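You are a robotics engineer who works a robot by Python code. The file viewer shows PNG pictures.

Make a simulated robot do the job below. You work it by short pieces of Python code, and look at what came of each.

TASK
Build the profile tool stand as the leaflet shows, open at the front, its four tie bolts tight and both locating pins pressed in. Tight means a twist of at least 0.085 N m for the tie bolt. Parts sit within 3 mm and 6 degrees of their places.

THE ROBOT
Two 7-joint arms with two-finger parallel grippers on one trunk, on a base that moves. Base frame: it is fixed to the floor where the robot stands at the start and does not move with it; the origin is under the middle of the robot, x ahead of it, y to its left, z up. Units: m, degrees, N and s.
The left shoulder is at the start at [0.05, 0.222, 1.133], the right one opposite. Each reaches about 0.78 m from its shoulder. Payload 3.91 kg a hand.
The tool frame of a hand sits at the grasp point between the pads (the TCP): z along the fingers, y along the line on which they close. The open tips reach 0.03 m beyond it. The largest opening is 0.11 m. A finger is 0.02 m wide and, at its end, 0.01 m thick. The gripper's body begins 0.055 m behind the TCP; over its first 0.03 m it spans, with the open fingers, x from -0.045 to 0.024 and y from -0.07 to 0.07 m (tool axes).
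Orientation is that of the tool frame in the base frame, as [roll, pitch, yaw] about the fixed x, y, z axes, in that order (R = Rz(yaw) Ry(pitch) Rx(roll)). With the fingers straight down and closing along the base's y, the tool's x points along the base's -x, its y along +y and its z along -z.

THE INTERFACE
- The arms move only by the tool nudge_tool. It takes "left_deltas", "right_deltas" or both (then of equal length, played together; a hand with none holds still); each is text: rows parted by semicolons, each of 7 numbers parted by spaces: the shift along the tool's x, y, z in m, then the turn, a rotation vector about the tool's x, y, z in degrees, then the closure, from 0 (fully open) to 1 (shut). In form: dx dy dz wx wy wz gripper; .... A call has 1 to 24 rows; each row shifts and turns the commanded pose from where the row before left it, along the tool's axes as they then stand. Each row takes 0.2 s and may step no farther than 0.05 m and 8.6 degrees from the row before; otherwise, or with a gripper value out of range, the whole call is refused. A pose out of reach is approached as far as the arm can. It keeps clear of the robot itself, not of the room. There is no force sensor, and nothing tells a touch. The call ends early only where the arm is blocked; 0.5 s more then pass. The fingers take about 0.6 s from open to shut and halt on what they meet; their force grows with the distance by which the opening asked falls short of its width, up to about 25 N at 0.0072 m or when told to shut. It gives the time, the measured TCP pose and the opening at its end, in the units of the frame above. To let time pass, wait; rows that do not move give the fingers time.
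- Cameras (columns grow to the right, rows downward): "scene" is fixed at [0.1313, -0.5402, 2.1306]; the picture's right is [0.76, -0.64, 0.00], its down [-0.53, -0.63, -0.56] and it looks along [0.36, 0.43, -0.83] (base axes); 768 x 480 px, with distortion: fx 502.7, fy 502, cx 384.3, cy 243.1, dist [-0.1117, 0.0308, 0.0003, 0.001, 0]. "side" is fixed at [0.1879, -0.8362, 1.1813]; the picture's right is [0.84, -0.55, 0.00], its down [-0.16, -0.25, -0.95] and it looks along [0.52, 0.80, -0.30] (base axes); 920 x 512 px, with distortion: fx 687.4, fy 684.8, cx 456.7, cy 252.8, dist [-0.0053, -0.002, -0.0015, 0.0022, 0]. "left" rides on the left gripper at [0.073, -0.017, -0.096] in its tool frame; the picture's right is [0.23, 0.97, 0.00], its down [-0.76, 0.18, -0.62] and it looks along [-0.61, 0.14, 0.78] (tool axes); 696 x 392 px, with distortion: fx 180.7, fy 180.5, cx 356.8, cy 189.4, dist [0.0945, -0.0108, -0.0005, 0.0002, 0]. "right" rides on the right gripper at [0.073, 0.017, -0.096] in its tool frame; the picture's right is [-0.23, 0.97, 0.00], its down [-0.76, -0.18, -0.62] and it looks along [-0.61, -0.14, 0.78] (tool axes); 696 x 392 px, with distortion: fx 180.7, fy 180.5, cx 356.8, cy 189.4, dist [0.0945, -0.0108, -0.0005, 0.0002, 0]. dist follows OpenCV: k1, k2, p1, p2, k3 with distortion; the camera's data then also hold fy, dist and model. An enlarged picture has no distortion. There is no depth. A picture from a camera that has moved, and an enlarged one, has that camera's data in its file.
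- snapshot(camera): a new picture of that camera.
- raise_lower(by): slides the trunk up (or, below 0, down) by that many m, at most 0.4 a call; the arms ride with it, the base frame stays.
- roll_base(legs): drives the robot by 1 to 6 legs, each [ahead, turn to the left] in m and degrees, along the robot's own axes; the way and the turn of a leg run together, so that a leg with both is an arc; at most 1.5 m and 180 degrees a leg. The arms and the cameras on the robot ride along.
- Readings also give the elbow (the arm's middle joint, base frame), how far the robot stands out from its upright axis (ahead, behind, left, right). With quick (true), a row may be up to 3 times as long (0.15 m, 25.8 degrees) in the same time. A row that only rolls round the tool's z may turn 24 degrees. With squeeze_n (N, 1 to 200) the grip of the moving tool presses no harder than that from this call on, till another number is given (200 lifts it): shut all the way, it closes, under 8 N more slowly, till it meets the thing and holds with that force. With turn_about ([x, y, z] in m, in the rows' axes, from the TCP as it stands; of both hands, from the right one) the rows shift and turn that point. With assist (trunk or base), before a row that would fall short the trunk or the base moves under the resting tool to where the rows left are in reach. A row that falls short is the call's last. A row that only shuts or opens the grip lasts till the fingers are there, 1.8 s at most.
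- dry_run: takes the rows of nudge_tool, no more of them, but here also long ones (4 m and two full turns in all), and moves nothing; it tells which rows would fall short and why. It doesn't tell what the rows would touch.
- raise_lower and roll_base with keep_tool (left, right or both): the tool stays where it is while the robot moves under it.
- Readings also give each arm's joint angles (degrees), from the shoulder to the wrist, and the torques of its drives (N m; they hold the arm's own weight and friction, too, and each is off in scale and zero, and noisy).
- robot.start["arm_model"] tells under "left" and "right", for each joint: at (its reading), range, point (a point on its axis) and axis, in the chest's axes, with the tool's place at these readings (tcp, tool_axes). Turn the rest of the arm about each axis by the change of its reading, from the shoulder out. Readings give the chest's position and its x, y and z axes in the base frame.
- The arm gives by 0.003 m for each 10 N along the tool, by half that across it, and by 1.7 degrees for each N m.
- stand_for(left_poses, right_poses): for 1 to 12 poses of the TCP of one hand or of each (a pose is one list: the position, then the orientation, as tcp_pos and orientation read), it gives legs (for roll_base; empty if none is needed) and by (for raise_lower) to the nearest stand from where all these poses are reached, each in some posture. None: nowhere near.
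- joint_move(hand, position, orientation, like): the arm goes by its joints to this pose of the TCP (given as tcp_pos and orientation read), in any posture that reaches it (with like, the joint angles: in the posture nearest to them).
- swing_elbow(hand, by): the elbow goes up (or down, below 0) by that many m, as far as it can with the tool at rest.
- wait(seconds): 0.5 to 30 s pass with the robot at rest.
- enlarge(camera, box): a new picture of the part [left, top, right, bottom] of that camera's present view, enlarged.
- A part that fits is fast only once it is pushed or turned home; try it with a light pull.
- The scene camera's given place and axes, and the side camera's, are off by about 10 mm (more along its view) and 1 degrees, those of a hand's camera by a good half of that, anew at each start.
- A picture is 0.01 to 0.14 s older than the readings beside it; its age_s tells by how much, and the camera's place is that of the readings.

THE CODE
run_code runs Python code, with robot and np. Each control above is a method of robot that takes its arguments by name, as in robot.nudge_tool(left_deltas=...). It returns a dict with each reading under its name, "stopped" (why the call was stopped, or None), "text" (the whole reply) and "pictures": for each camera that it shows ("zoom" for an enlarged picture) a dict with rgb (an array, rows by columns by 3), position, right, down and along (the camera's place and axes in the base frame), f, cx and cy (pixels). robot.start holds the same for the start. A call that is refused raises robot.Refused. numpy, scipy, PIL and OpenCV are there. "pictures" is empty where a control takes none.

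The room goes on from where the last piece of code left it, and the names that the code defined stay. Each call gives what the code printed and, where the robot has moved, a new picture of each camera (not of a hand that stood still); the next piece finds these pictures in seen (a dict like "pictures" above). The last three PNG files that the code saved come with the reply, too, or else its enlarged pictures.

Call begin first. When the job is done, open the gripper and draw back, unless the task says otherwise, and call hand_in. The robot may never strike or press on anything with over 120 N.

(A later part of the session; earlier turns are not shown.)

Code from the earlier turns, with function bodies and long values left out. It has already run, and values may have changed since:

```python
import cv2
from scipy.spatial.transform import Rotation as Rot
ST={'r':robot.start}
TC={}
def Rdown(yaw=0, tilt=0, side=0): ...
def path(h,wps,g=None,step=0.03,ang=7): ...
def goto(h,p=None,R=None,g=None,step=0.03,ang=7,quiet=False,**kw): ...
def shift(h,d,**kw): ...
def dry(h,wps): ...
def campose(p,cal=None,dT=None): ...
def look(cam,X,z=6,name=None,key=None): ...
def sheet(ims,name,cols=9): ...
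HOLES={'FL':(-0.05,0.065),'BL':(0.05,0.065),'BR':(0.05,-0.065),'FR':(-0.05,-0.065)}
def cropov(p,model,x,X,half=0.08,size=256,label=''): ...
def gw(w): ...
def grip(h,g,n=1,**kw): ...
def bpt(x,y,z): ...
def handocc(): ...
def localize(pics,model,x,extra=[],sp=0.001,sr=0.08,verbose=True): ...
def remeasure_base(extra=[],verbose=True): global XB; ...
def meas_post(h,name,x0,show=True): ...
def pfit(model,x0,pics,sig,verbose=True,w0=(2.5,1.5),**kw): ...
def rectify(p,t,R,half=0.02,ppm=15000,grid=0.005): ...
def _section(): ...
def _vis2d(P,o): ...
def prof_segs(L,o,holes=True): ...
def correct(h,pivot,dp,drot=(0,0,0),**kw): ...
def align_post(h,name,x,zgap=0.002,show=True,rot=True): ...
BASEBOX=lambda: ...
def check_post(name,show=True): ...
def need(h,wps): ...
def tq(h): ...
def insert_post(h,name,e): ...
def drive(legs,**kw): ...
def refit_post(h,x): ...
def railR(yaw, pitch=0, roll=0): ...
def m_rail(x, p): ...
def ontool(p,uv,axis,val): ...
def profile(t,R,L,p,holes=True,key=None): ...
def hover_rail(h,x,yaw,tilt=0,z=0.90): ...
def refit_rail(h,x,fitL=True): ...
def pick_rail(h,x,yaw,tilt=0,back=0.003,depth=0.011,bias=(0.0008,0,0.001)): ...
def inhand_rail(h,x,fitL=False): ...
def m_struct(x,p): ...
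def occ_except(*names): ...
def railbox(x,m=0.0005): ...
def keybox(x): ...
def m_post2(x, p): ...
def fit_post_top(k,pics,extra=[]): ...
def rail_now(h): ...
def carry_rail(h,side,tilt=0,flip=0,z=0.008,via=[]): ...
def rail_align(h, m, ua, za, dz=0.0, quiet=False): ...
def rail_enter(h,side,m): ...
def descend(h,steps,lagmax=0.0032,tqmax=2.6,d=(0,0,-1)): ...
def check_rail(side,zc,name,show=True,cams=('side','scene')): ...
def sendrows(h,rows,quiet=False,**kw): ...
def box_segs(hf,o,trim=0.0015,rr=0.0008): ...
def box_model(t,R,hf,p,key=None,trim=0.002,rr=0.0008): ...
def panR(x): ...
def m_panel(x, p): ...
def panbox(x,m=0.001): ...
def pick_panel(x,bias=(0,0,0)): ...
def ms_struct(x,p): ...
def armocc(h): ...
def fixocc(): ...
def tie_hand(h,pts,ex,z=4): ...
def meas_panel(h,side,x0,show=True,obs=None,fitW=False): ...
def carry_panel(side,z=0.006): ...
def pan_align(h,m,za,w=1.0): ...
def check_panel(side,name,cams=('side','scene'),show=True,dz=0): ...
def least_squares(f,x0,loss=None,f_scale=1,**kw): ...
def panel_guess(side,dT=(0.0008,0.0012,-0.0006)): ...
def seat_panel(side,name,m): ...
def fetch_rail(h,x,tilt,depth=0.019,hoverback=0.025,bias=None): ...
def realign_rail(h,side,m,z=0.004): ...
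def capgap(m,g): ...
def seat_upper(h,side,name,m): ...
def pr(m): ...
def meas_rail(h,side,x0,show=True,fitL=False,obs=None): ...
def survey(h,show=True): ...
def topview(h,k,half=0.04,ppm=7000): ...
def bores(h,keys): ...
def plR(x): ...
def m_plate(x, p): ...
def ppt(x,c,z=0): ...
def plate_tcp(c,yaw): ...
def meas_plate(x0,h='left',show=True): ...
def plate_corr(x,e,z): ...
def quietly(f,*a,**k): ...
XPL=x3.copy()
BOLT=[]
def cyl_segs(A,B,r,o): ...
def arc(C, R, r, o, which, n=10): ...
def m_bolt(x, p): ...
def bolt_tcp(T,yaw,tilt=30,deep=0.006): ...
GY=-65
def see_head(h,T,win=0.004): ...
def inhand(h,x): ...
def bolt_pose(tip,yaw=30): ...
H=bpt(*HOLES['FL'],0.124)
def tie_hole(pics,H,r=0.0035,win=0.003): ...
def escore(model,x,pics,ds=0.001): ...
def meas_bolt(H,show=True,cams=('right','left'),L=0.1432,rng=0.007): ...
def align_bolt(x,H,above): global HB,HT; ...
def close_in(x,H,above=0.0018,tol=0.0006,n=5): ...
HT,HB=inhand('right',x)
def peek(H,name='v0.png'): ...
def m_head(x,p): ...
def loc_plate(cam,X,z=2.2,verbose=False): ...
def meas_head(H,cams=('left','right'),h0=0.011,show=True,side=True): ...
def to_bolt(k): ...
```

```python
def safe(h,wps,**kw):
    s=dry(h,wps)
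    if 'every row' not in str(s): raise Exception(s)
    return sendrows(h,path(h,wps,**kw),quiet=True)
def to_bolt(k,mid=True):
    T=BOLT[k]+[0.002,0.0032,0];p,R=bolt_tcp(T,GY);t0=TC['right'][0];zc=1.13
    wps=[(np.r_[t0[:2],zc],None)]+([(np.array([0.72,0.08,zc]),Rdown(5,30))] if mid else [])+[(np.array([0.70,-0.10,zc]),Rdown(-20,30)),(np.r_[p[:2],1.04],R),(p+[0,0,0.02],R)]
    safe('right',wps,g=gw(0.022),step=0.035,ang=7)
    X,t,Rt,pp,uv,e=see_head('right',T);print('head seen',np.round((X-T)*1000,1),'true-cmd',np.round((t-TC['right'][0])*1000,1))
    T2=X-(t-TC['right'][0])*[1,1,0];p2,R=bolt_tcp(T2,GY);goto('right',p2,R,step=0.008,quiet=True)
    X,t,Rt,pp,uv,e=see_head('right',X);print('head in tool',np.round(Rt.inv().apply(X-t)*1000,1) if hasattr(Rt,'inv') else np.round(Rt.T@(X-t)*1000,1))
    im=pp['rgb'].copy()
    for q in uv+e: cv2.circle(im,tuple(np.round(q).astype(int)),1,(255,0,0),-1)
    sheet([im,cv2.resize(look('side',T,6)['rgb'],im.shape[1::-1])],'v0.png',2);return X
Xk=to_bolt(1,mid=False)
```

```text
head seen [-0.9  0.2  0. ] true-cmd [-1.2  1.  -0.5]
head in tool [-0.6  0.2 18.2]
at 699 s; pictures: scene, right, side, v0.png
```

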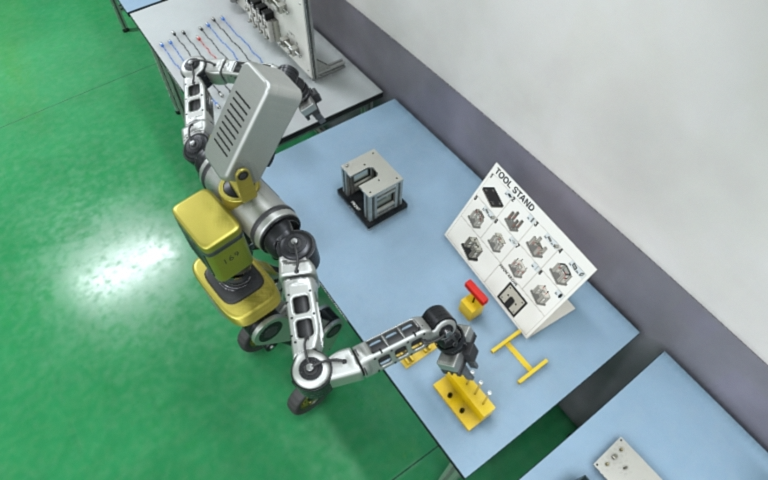

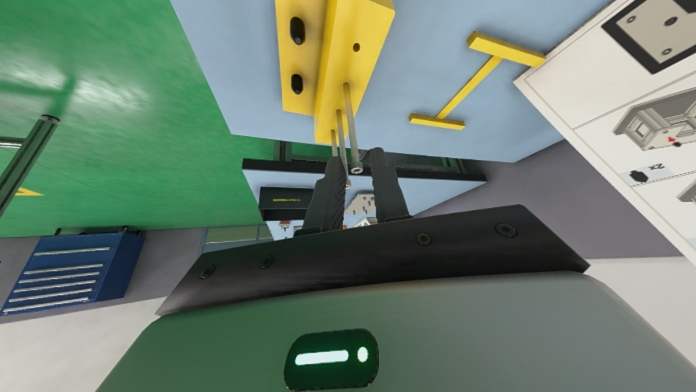

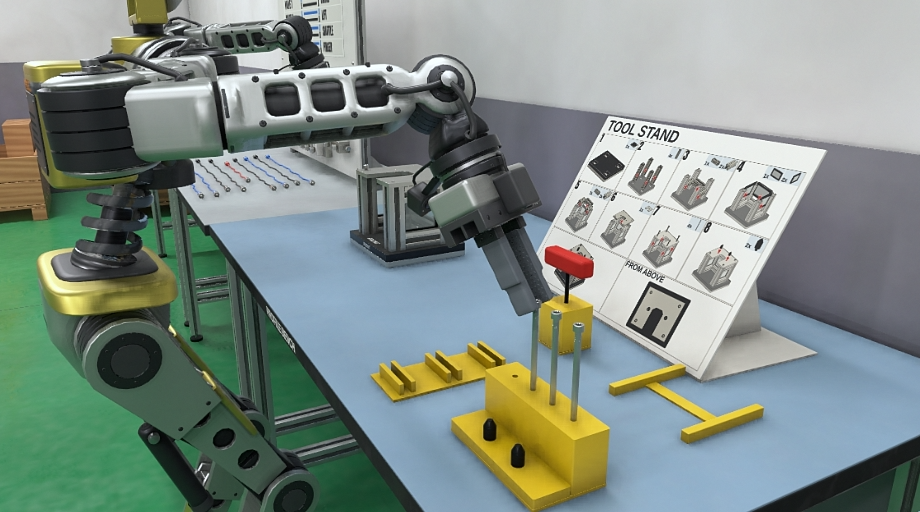

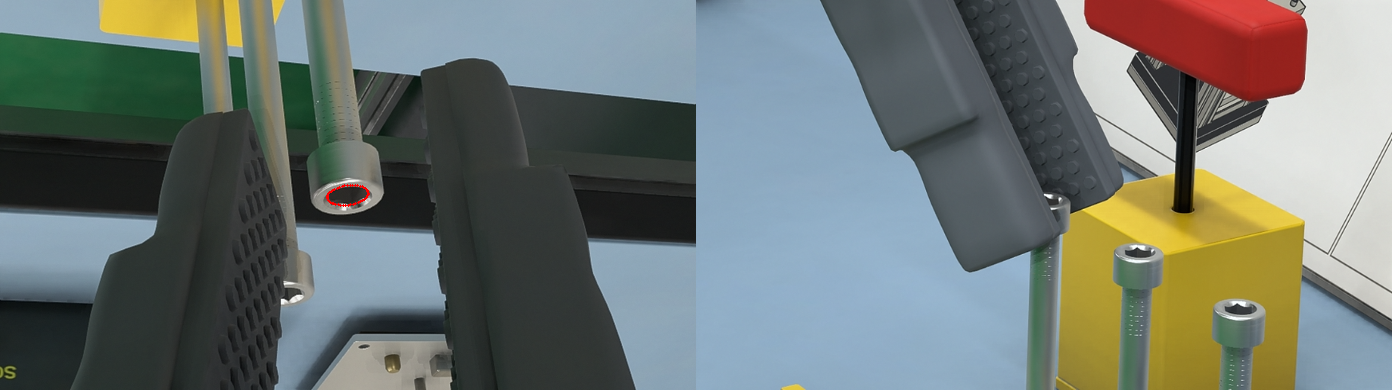

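```python
HT0,HB0=HT.copy(),HB.copy()
def fetch(hole,left=None):
    global HT,HB
    grip('right',gw(0.014));r=grip('right',1.0)
    assert 0.006<r['right_width']<0.011
    assert descend('right',[0.005,0.015,0.025,0.032],d=(0,0,1))
    HT=np.array([-0.002,0.001,0.019]);HB=HT+Rdown(0,30).inv().apply([0,0,-0.1491])
    H=bpt(*HOLES[hole],0.124);p1,R1=bolt_pose(H+[0,0,0.03]);t0=TC['right'][0];zc=p1[2]
    wps=[(np.r_[t0[:2],zc],None),(np.array([0.70,-0.10,zc]),Rdown(-20,30)),(np.array([0.72,0.08,zc]),Rdown(5,30)),(p1,R1)]
    safe('right',wps,step=0.03,ang=6)
    if left is not None: safe('left',[left])
    shift('right',[0,0,-0.018],quiet=True,step=0.01)
    return H,meas_bolt(H)
H,x=fetch('BL')
```

```text
right width 0.0138
right width 0.0084
 down 5:0.2/0.6 20:0.9/0.4 45:-0.3/0.5 77:0.5/0.5
   right tie [-0.   2.   0.4] 5.3 1.0
   left tie [-0.2 -0.6  0.7] 5.1 0.95
  fit [('right', 90, 97, 0.07), ('right', 250, 262, 0.09), ('left', 68, 78, 0.04), ('left', 84, 116, 0.25), ('side', 233, 266, 0.03)]
  tip-H mm [2.19 1.73] head-H [1.3  2.83] tip above 12.4 L 0.1432
at 712 s; pictures: scene, right, side, v0.png
```

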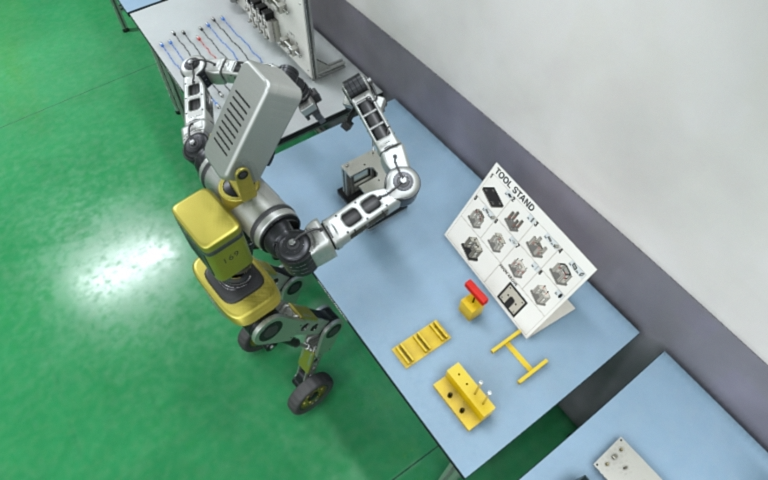

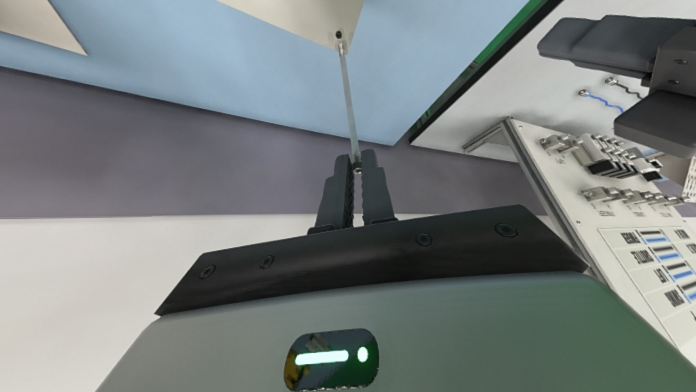

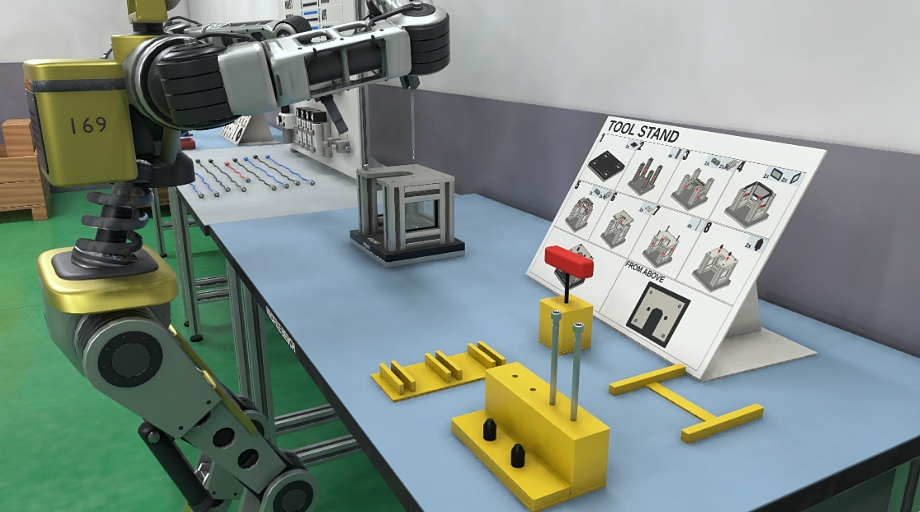

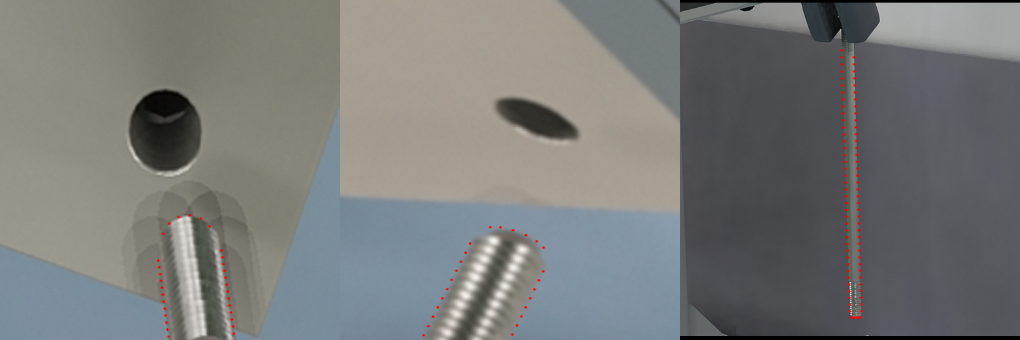

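```python
align_bolt(x,H,0.0035);x=meas_bolt(H,rng=0.002);x=close_in(x,H)
```

```text
right tie [0.7 2.3 0.9] 3.4 1.0
   left tie [-0.1 -0.5  0.7] 4.7 0.95
  fit [('right', 95, 105, 0.09), ('right', 235, 274, 0.09), ('left', 77, 93, 0.08), ('left', 77, 135, 0.27), ('side', 244, 268, 0.07)]
  tip-H mm [0.32 1.03] head-H [0.32 1.31] tip above 3.0 L 0.1432
   right tie [-0.3  1.4  0.2] 2.7 1.0
   left tie [-0.1 -0.6  0.7] 4.2 0.95
  fit [('right', 98, 104, 0.11), ('right', 237, 275, 0.09), ('left', 79, 90, 0.06), ('left', 98, 135, 0.23), ('side', 238, 268, 0.05)]
  tip-H mm [ 0.02 -0.62] head-H [ 0.08 -0.39] tip above 3.2 L 0.1431
   right tie [-0.3  1.4  0.2] 2.6 0.95
   left tie [-0.2 -0.5  0.6] 4.4 0.95
  fit [('right', 100, 103, 0.1), ('right', 241, 276, 0.09), ('left', 79, 91, 0.06), ('left', 80, 137, 0.25), ('side', 239, 270, 0.06)]
  tip-H mm [ 0.11 -0.59] head-H [ 0.15 -0.37] tip above 2.5 L 0.1431
at 713 s; pictures: scene, right, side, v0.png
```

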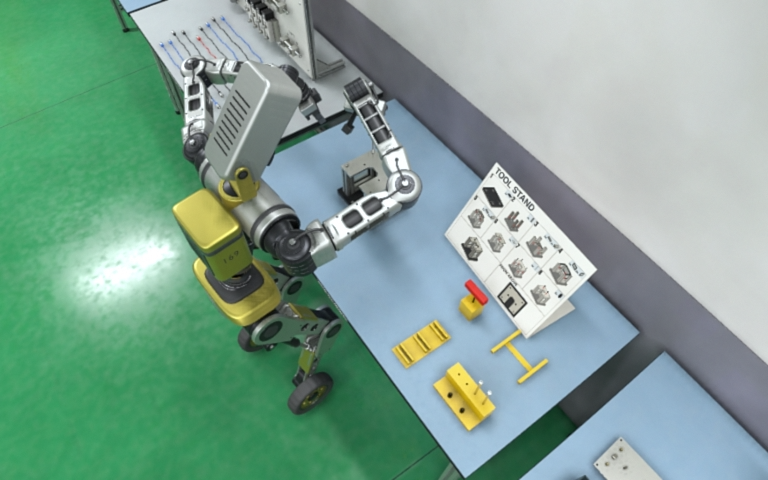

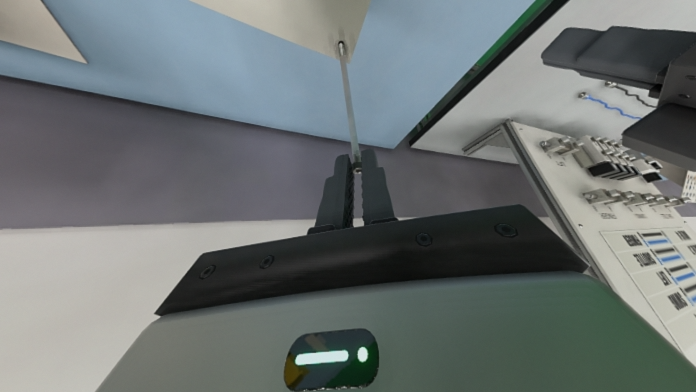

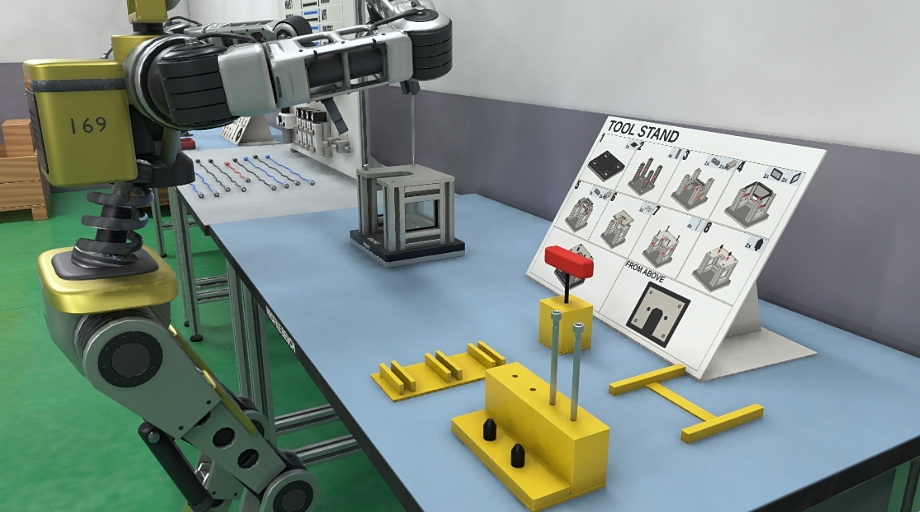

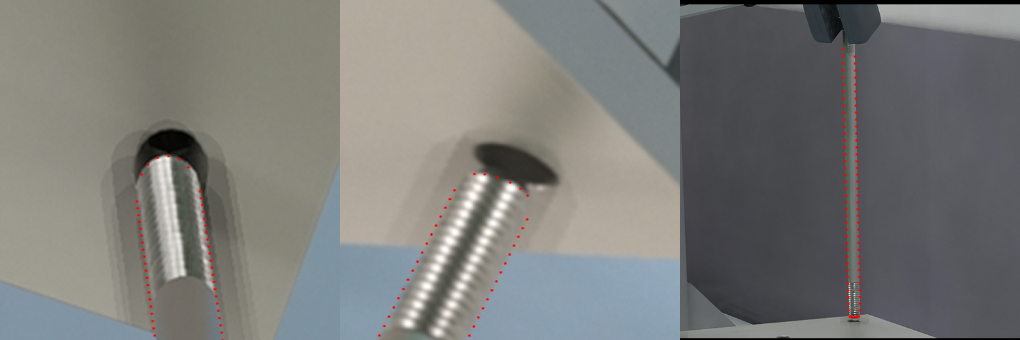

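```python
def feed(x,H):
    global HT,HB
    HT,HB=inhand('right',x);e=np.r_[x[3:5]-H[:2],0]
    d=np.array([0,0,-0.003])-0.5*e
    if not descend('right',[np.linalg.norm(d)],d=d/np.linalg.norm(d)): return False
    if not descend('right',[0.003,0.003,0.003,0.003,0.005]): return False
    rem=TC['right'][0][2]-0.9835
    return descend('right',[0.012,0.015,0.02,0.02,0.015,0.012,0.01,rem-0.104])
ok=feed(x,H);print(ok,HT);peek(H)
```

```text
down 3:-1.8/0.4
 down 3:0.5/0.1 6:1.6/0.7 9:-0.1/0.2 12:-0.5/0.2 17:0.6/0.2
 down 12:-1.3/0.1 27:-0.1/0.4 47:-0.0/0.7 67:-0.4/0.4 82:0.5/0.4 94:-0.5/0.5 104:-0.9/0.4 114:1.7/1.3
True [-0.0052  0.0025  0.0191]
at 726 s; pictures: scene, right, side, v0.png
```

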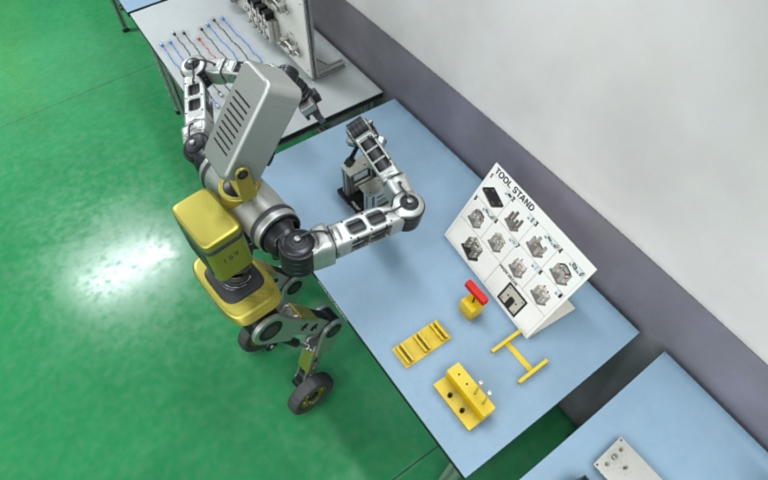

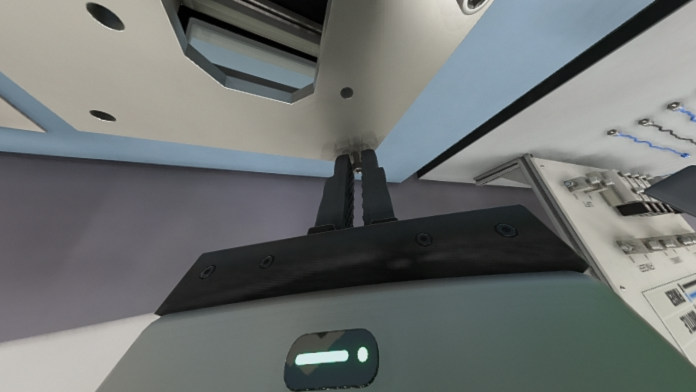

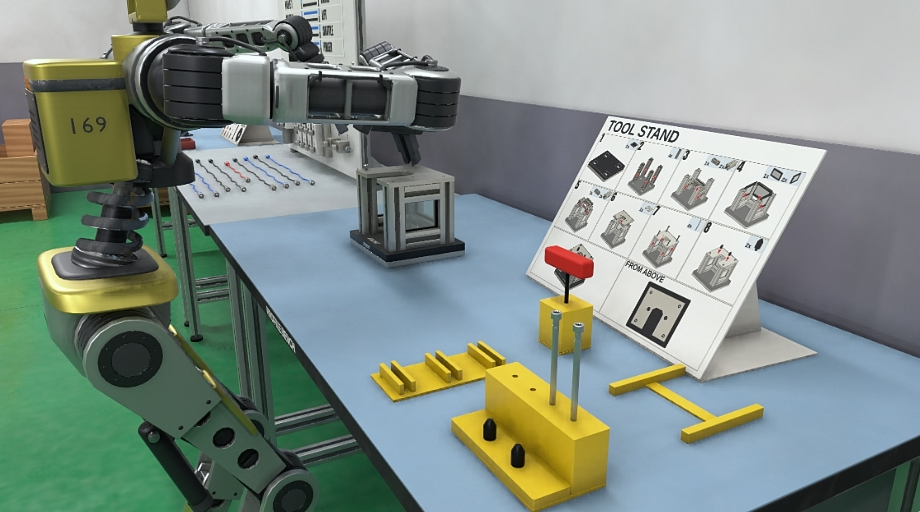

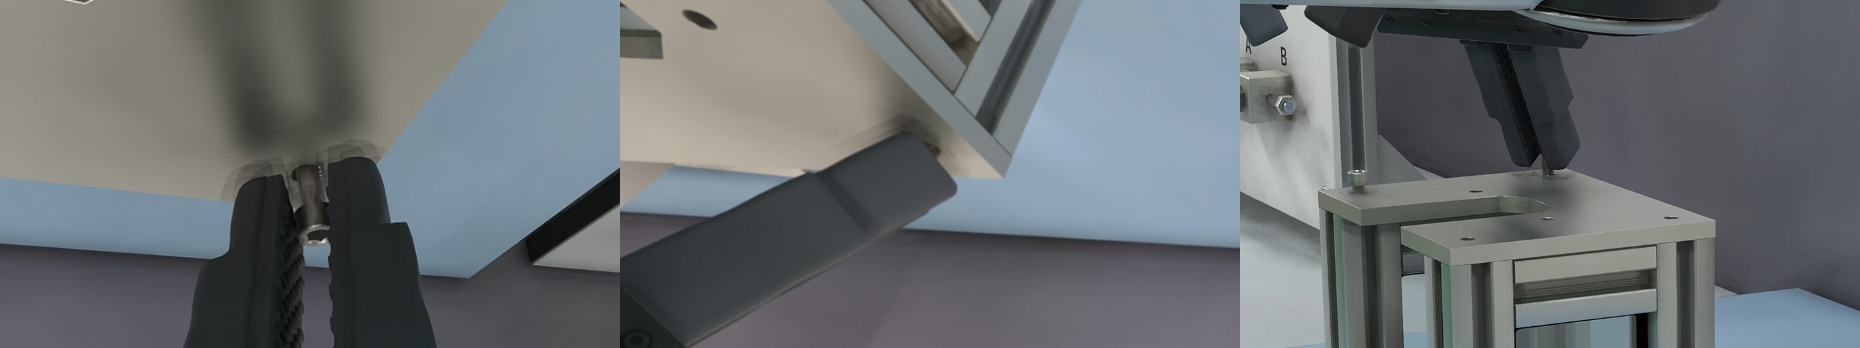

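```python
def letgo(H):
    grip('right',gw(0.013));grip('right',gw(0.022));shift('right',[0,0,0.04],step=0.015,quiet=True)
    return meas_head(H)
xh=letgo(H);import shutil;shutil.copy('v0.png','v1.png')
if xh[2]-H[2]<0.011: Xk=to_bolt(2)
```

```text
right width 0.0126
right width 0.0212
   left [ 0.1 -0.5  1.2]
   right [ 1.   0.4 -1.9]
  fit [('left', 21, 28, 0.1), ('right', 23, 28, 0.06), ('side', 21, 28, 0.06)]
  head-H [ 0.23  0.32 10.15]
head seen [-0.9 -0.3  0. ] true-cmd [-1.  2. -0.]
head in tool [-2.3  0.1 22.6]
at 737 s; pictures: scene, right, side, v1.png, v0.png
```

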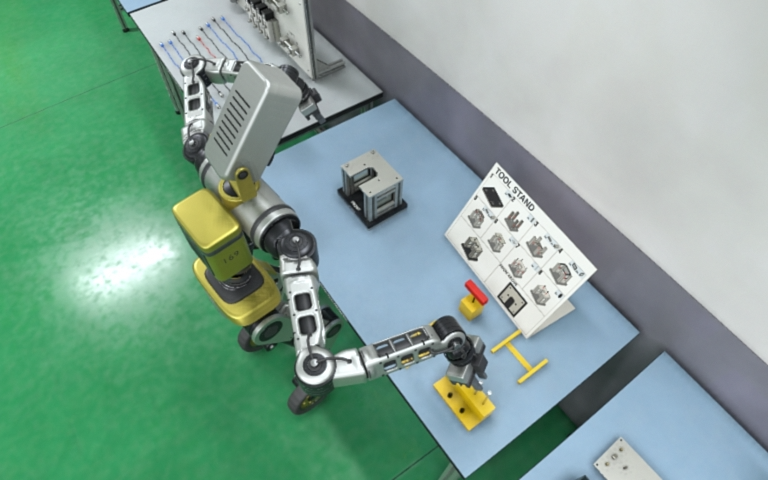

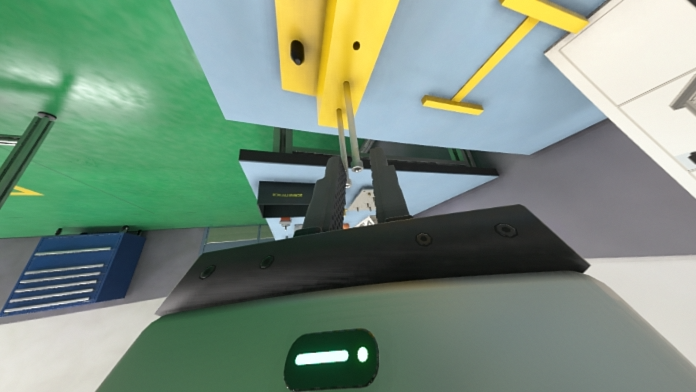

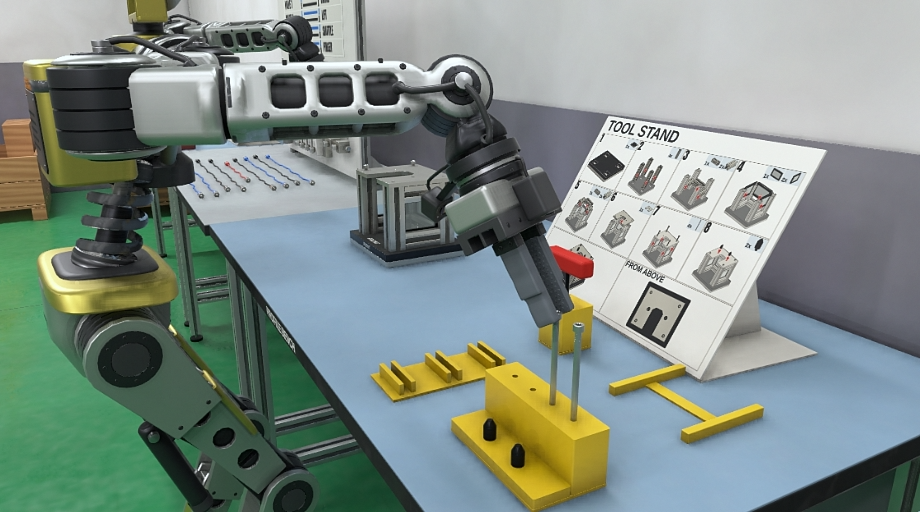

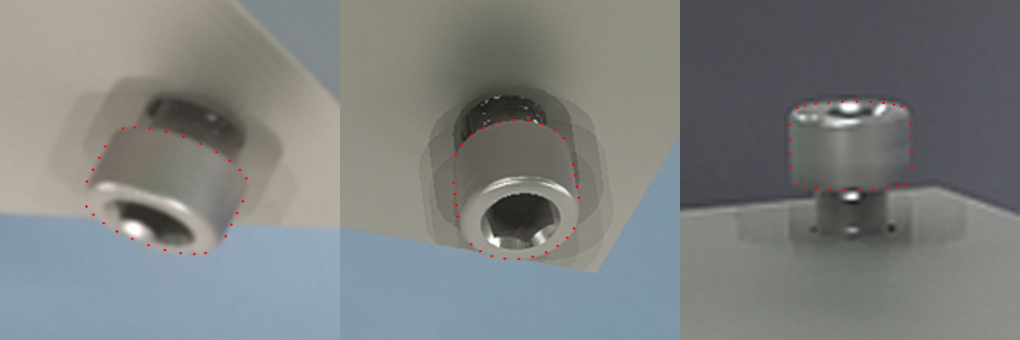

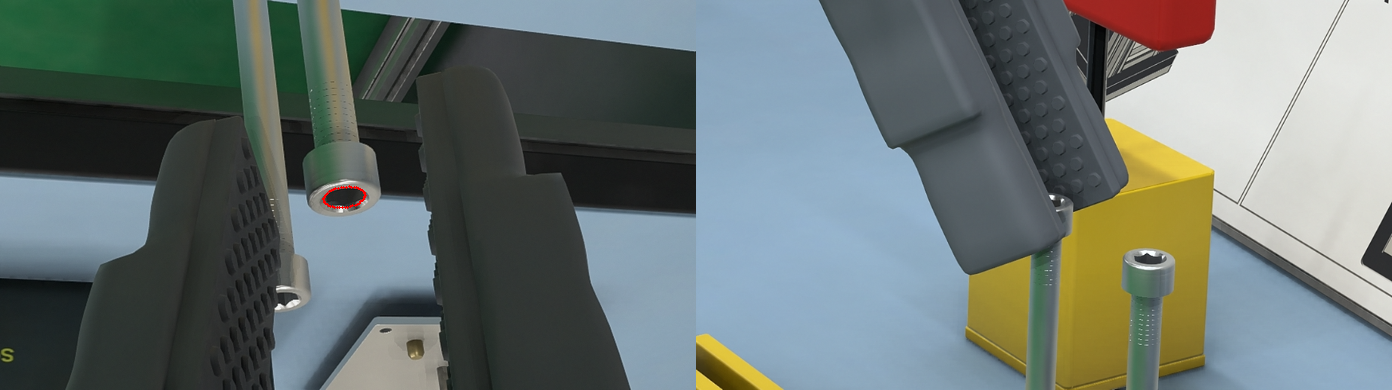

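```python
H,x=fetch('BR',left=(np.array([0.79,0.42,1.035]),Rdown(-30,25)))
shutil.copy('v0.png','v1.png')
align_bolt(x,H,0.0035);x=meas_bolt(H,rng=0.003);x=close_in(x,H)
```

```text
right width 0.0134
right width 0.0085
 down 5:1.9/0.8 20:0.6/0.6 45:0.7/0.5 77:0.6/0.6
   right tie [-0.1  0.5  0. ] 5.0 1.0
   left tie [ 0.1 -0.   0.2] 5.3 0.95
  fit [('right', 89, 99, 0.08), ('right', 232, 275, 0.04), ('left', 56, 86, 0.05), ('left', 71, 119, 0.22), ('side', 190, 271, 0.07)]
  tip-H mm [-0.16  1.77] head-H [1.12 2.57] tip above 11.5 L 0.1432
   right tie [1.7 1.1 1.2] 2.8 1.0
   left tie [0.2 0.  0.2] 4.9 0.95
  fit [('right', 95, 100, 0.09), ('right', 249, 277, 0.04), ('left', 66, 96, 0.1), ('left', 82, 135, 0.23), ('side', 210, 272, 0.08)]
  tip-H mm [0.24 0.9 ] head-H [0.44 0.49] tip above 3.5 L 0.1432
   right tie [1.5 0.3 0.9] 2.5 0.95
   left tie [0.1 0.  0.1] 4.4 0.95
  fit [('right', 99, 106, 0.07), ('right', 238, 277, 0.08), ('left', 63, 95, 0.11), ('left', 105, 136, 0.16), ('side', 217, 272, 0.06)]
  tip-H mm [0.23 0.73] head-H [0.13 0.03] tip above 2.4 L 0.1432
   right tie [1.4 0.9 1. ] 2.2 1.05
   left tie [ 0.1 -0.   0.2] 4.4 0.95
  fit [('right', 95, 105, 0.04), ('right', 235, 273, 0.07), ('left', 66, 97, 0.14), ('left', 103, 139, 0.18), ('side', 217, 274, 0.09)]
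  tip-H mm [0.13 0.13] head-H [-0.11 -0.53] tip above 1.3 L 0.1433
at 752 s; pictures: scene, right, left, side, v1.png, v0.png
```

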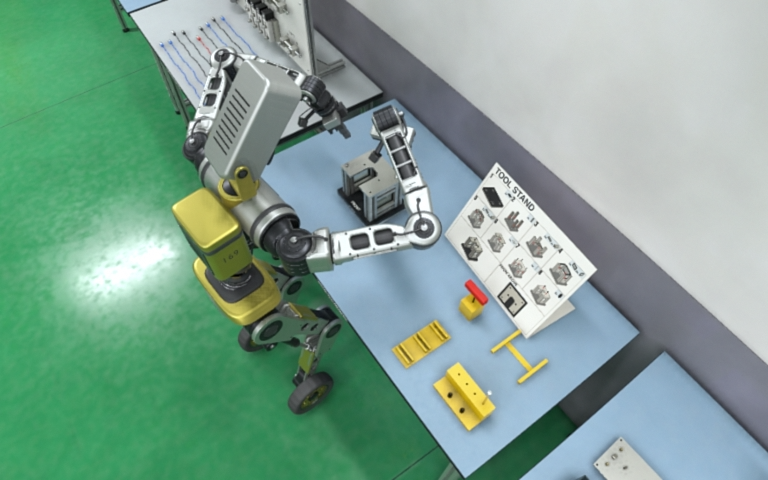

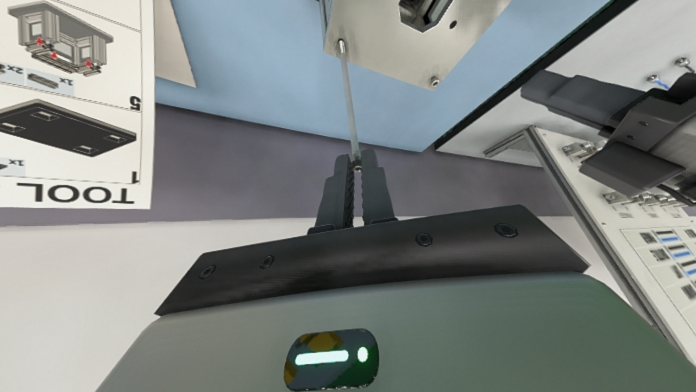

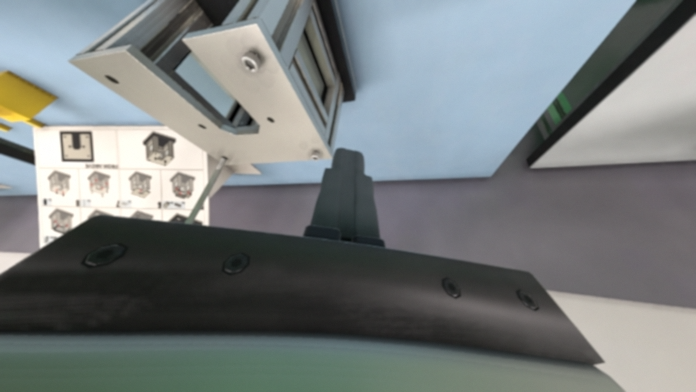

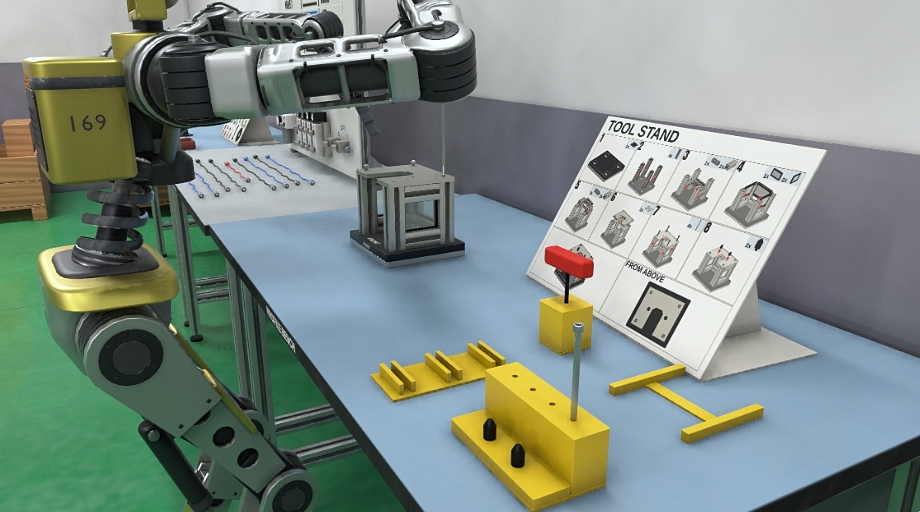

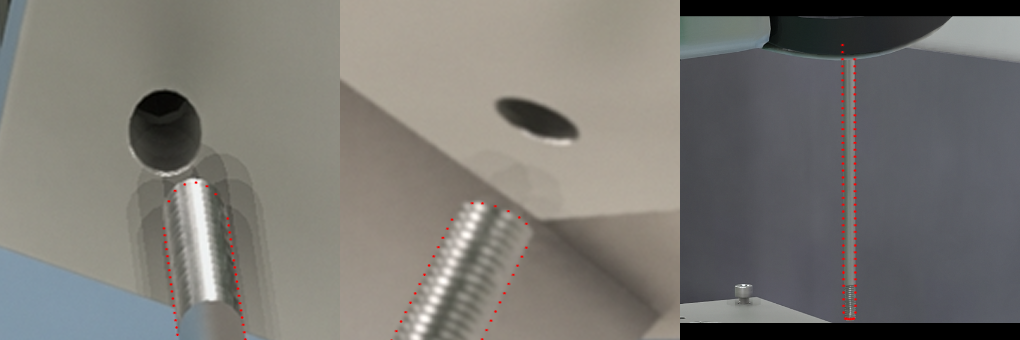

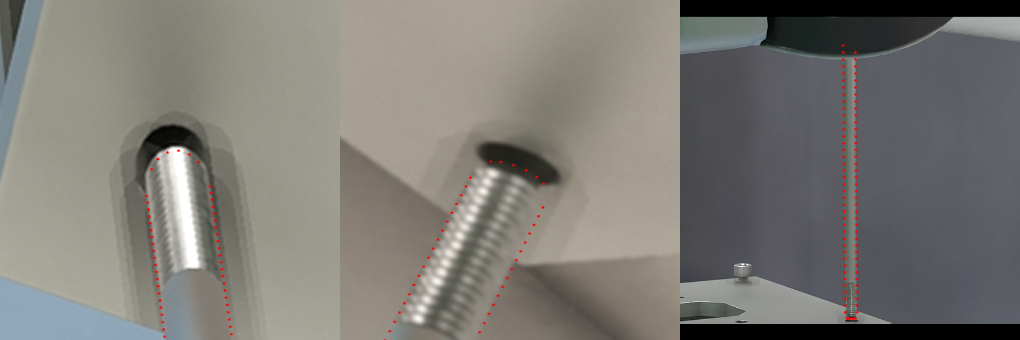

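```python
print([ (k,v) for k,v in ST['r'].items() if 'elbow' in k])
ok=feed(x,H);print(ok,HT)
if ok:
    xh=letgo(H);shutil.copy('v0.png','v1.png')
    if xh[2]-H[2]<0.011: Xk=to_bolt(3)
else: peek(H)
```

```text
[('left_elbow', [0.5853, 0.7151, 1.212]), ('right_elbow', [0.6499, -0.0815, 1.1615])]
 down 3:-0.6/0.5
 down 3:-0.8/0.1 6:0.5/1.3 9:0.1/0.8 12:0.5/0.4 17:1.5/0.4
 down 12:-0.9/0.6 27:-0.4/0.5 47:0.1/0.5 67:0.3/0.5 82:-0.4/0.6 94:-0.6/0.6 104:-0.1/0.9 115:-0.4/0.5
True [-0.004   0.003   0.0208]
right width 0.0128
right width 0.0225
   left [ 0.1 -0.3  0.7]
   right [0.9 1.3 0.1]
  fit [('left', 23, 28, 0.05), ('right', 24, 28, 0.04), ('side', 23, 28, 0.09)]
  head-H [ 0.25  0.14 10.14]
head seen [-1.3 -2.4  0. ] true-cmd [-2.3 -0.7  0.5]
head in tool [ 0.7  1.2 16.9]
at 775 s; pictures: scene, right, side, v1.png, v0.png
```

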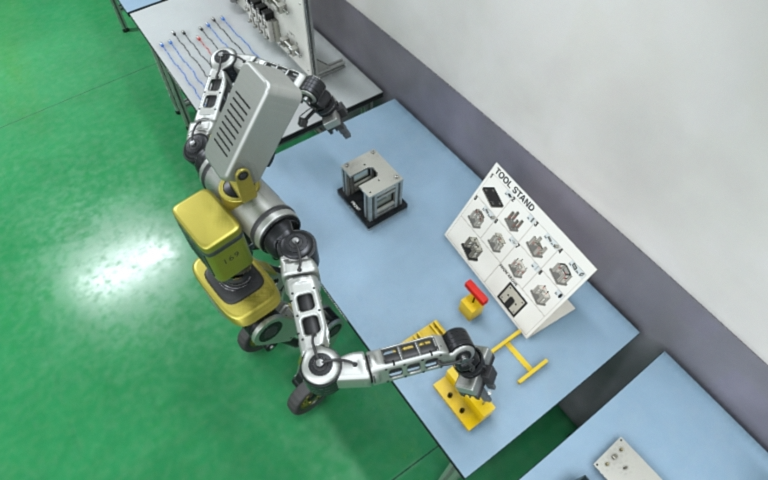

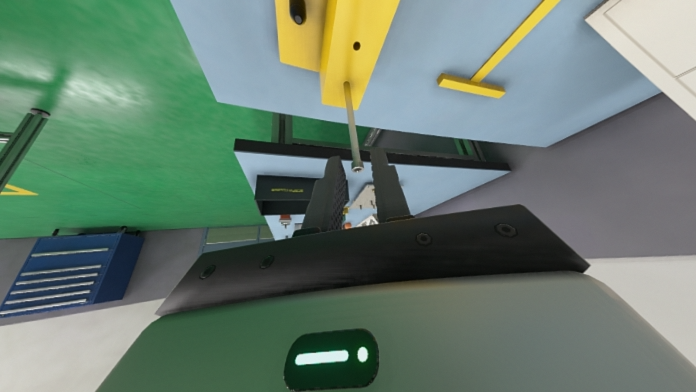

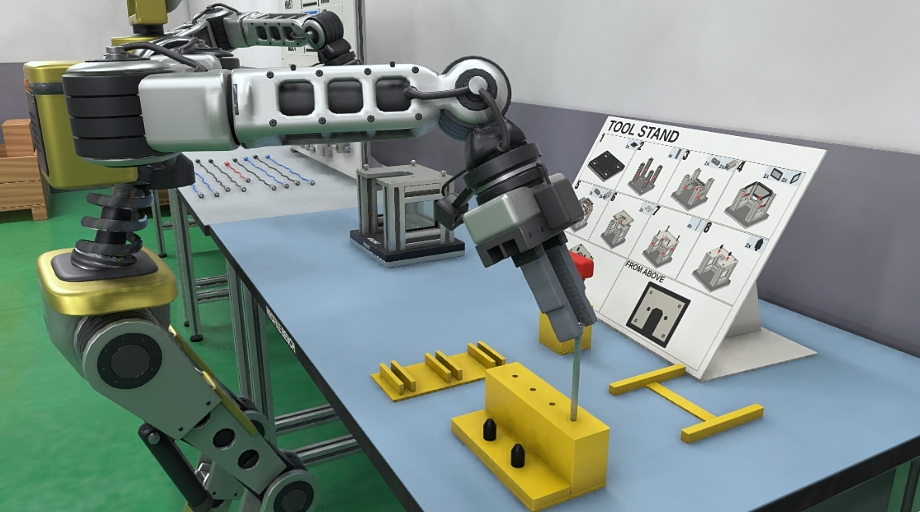

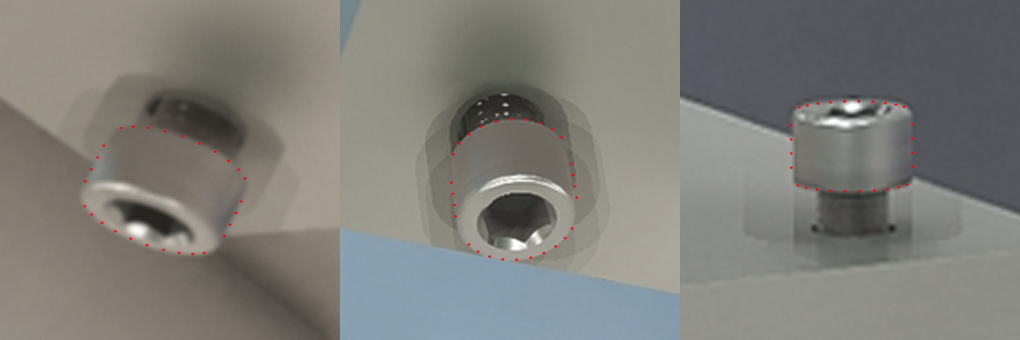

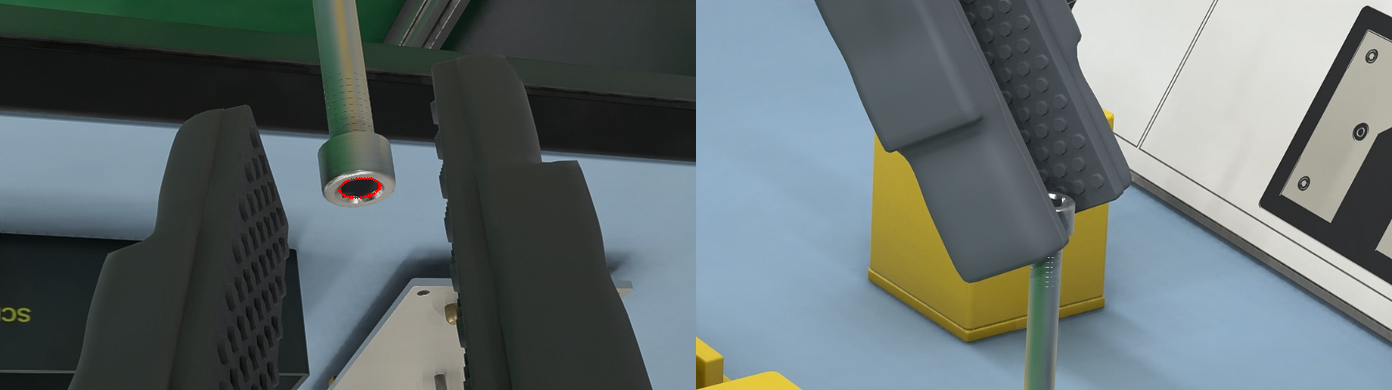

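```python
shift('right',[0,0,0.001],quiet=True)
H,x=fetch('FR')
shutil.copy('v0.png','v1.png')
align_bolt(x,H,0.0035);x=meas_bolt(H,rng=0.003);x=close_in(x,H)
print(dry('right',[(TC['right'][0]-[0,0,0.135],None)]))
```

```text
right width 0.0133
right width 0.0085
 down 5:1.6/0.7 20:1.3/0.5 45:0.2/0.6 77:-0.4/0.3
   right tie [1.1 0.6 0.7] 5.5 1.0
   left tie [ 0.3 -0.1  0.2] 5.0 0.95
  fit [('right', 94, 99, 0.06), ('right', 251, 273, 0.06), ('left', 45, 66, 0.14), ('left', 133, 176, 0.19), ('side', 251, 268, 0.08)]
  tip-H mm [0.9  1.98] head-H [-0.61  2.69] tip above 11.7 L 0.1431
   right tie [0.  1.7 0.4] 2.9 0.95
   left tie [ 0.4 -0.   0.1] 4.4 0.95
  fit [('right', 103, 107, 0.09), ('right', 223, 275, 0.06), ('left', 67, 78, 0.09), ('left', 76, 190, 0.35), ('side', 236, 264, 0.19)]
  tip-H mm [-1.26  0.22] head-H [0.67 0.69] tip above 3.8 L 0.1432
   right tie [0.  1.3 0.3] 2.8 0.95
   left tie [ 0.3 -0.1  0.2] 3.6 0.95
  fit [('right', 99, 109, 0.08), ('right', 238, 275, 0.04), ('left', 58, 78, 0.1), ('left', 132, 194, 0.21), ('side', 247, 271, 0.11)]
  tip-H mm [0.1  0.58] head-H [0.9  0.53] tip above 2.5 L 0.1432
every row is in reach
at 790 s; pictures: scene, right, side, v1.png, v0.png
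```

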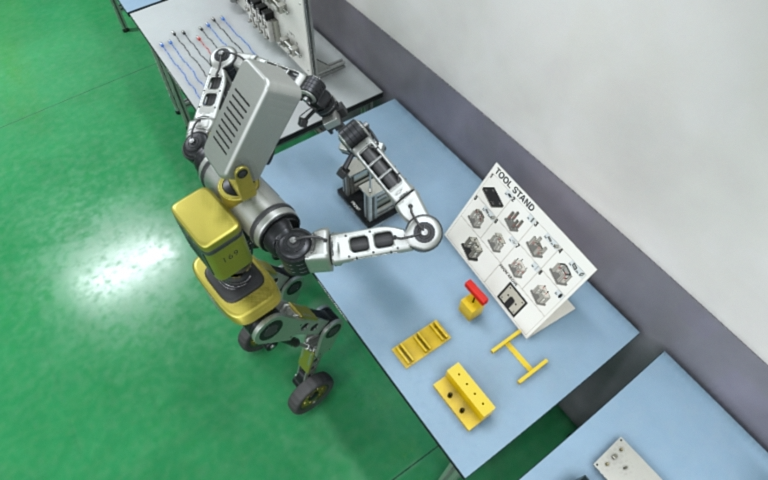

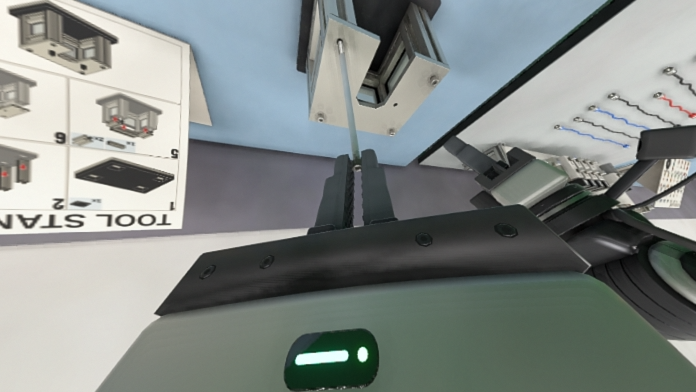

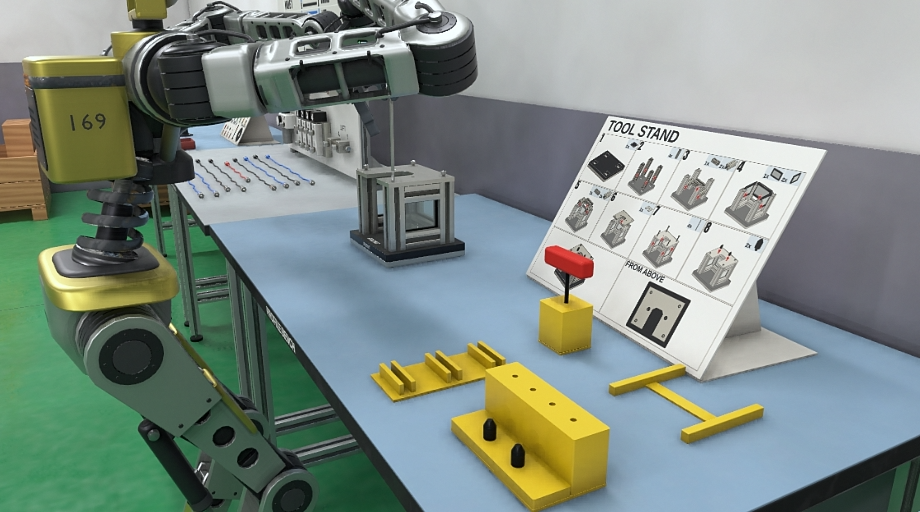

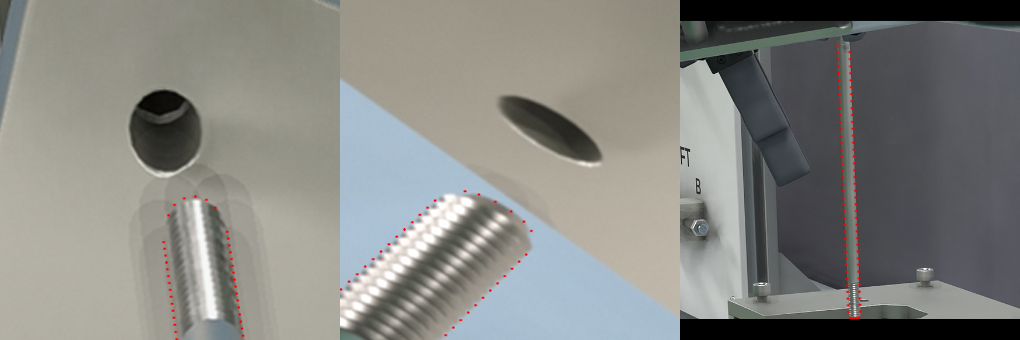

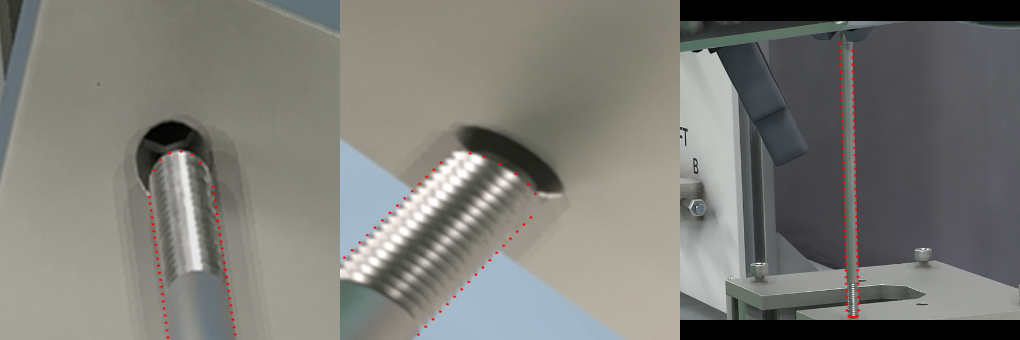

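```python
ok=feed(x,H);print(ok,HT)
if ok: xh=letgo(H)
else: peek(H)
```

```text
down 3:0.7/0.7
 down 3:0.1/0.2 6:-0.6/0.2 9:-0.1/0.2 12:-0.2/0.2 17:-0.8/0.1
 down 12:1.4/0.7 27:1.0/0.7 47:-0.6/0.8 67:0.4/0.9 82:-1.1/0.6 94:1.5/0.9 104:0.8/1.0 115:0.4/0.7
True [-0.0033  0.0041  0.0193]
right width 0.0126
right width 0.0215
   left [ 0.6 -0.5  0.5]
   right [-1.8 -1.   4.1]
  fit [('left', 20, 28, 0.08), ('right', 10, 28, 0.17), ('side', 26, 28, 0.09)]
  head-H [ 0.23  0.23 10.16]
at 805 s; pictures: scene, right, side, v0.png
```

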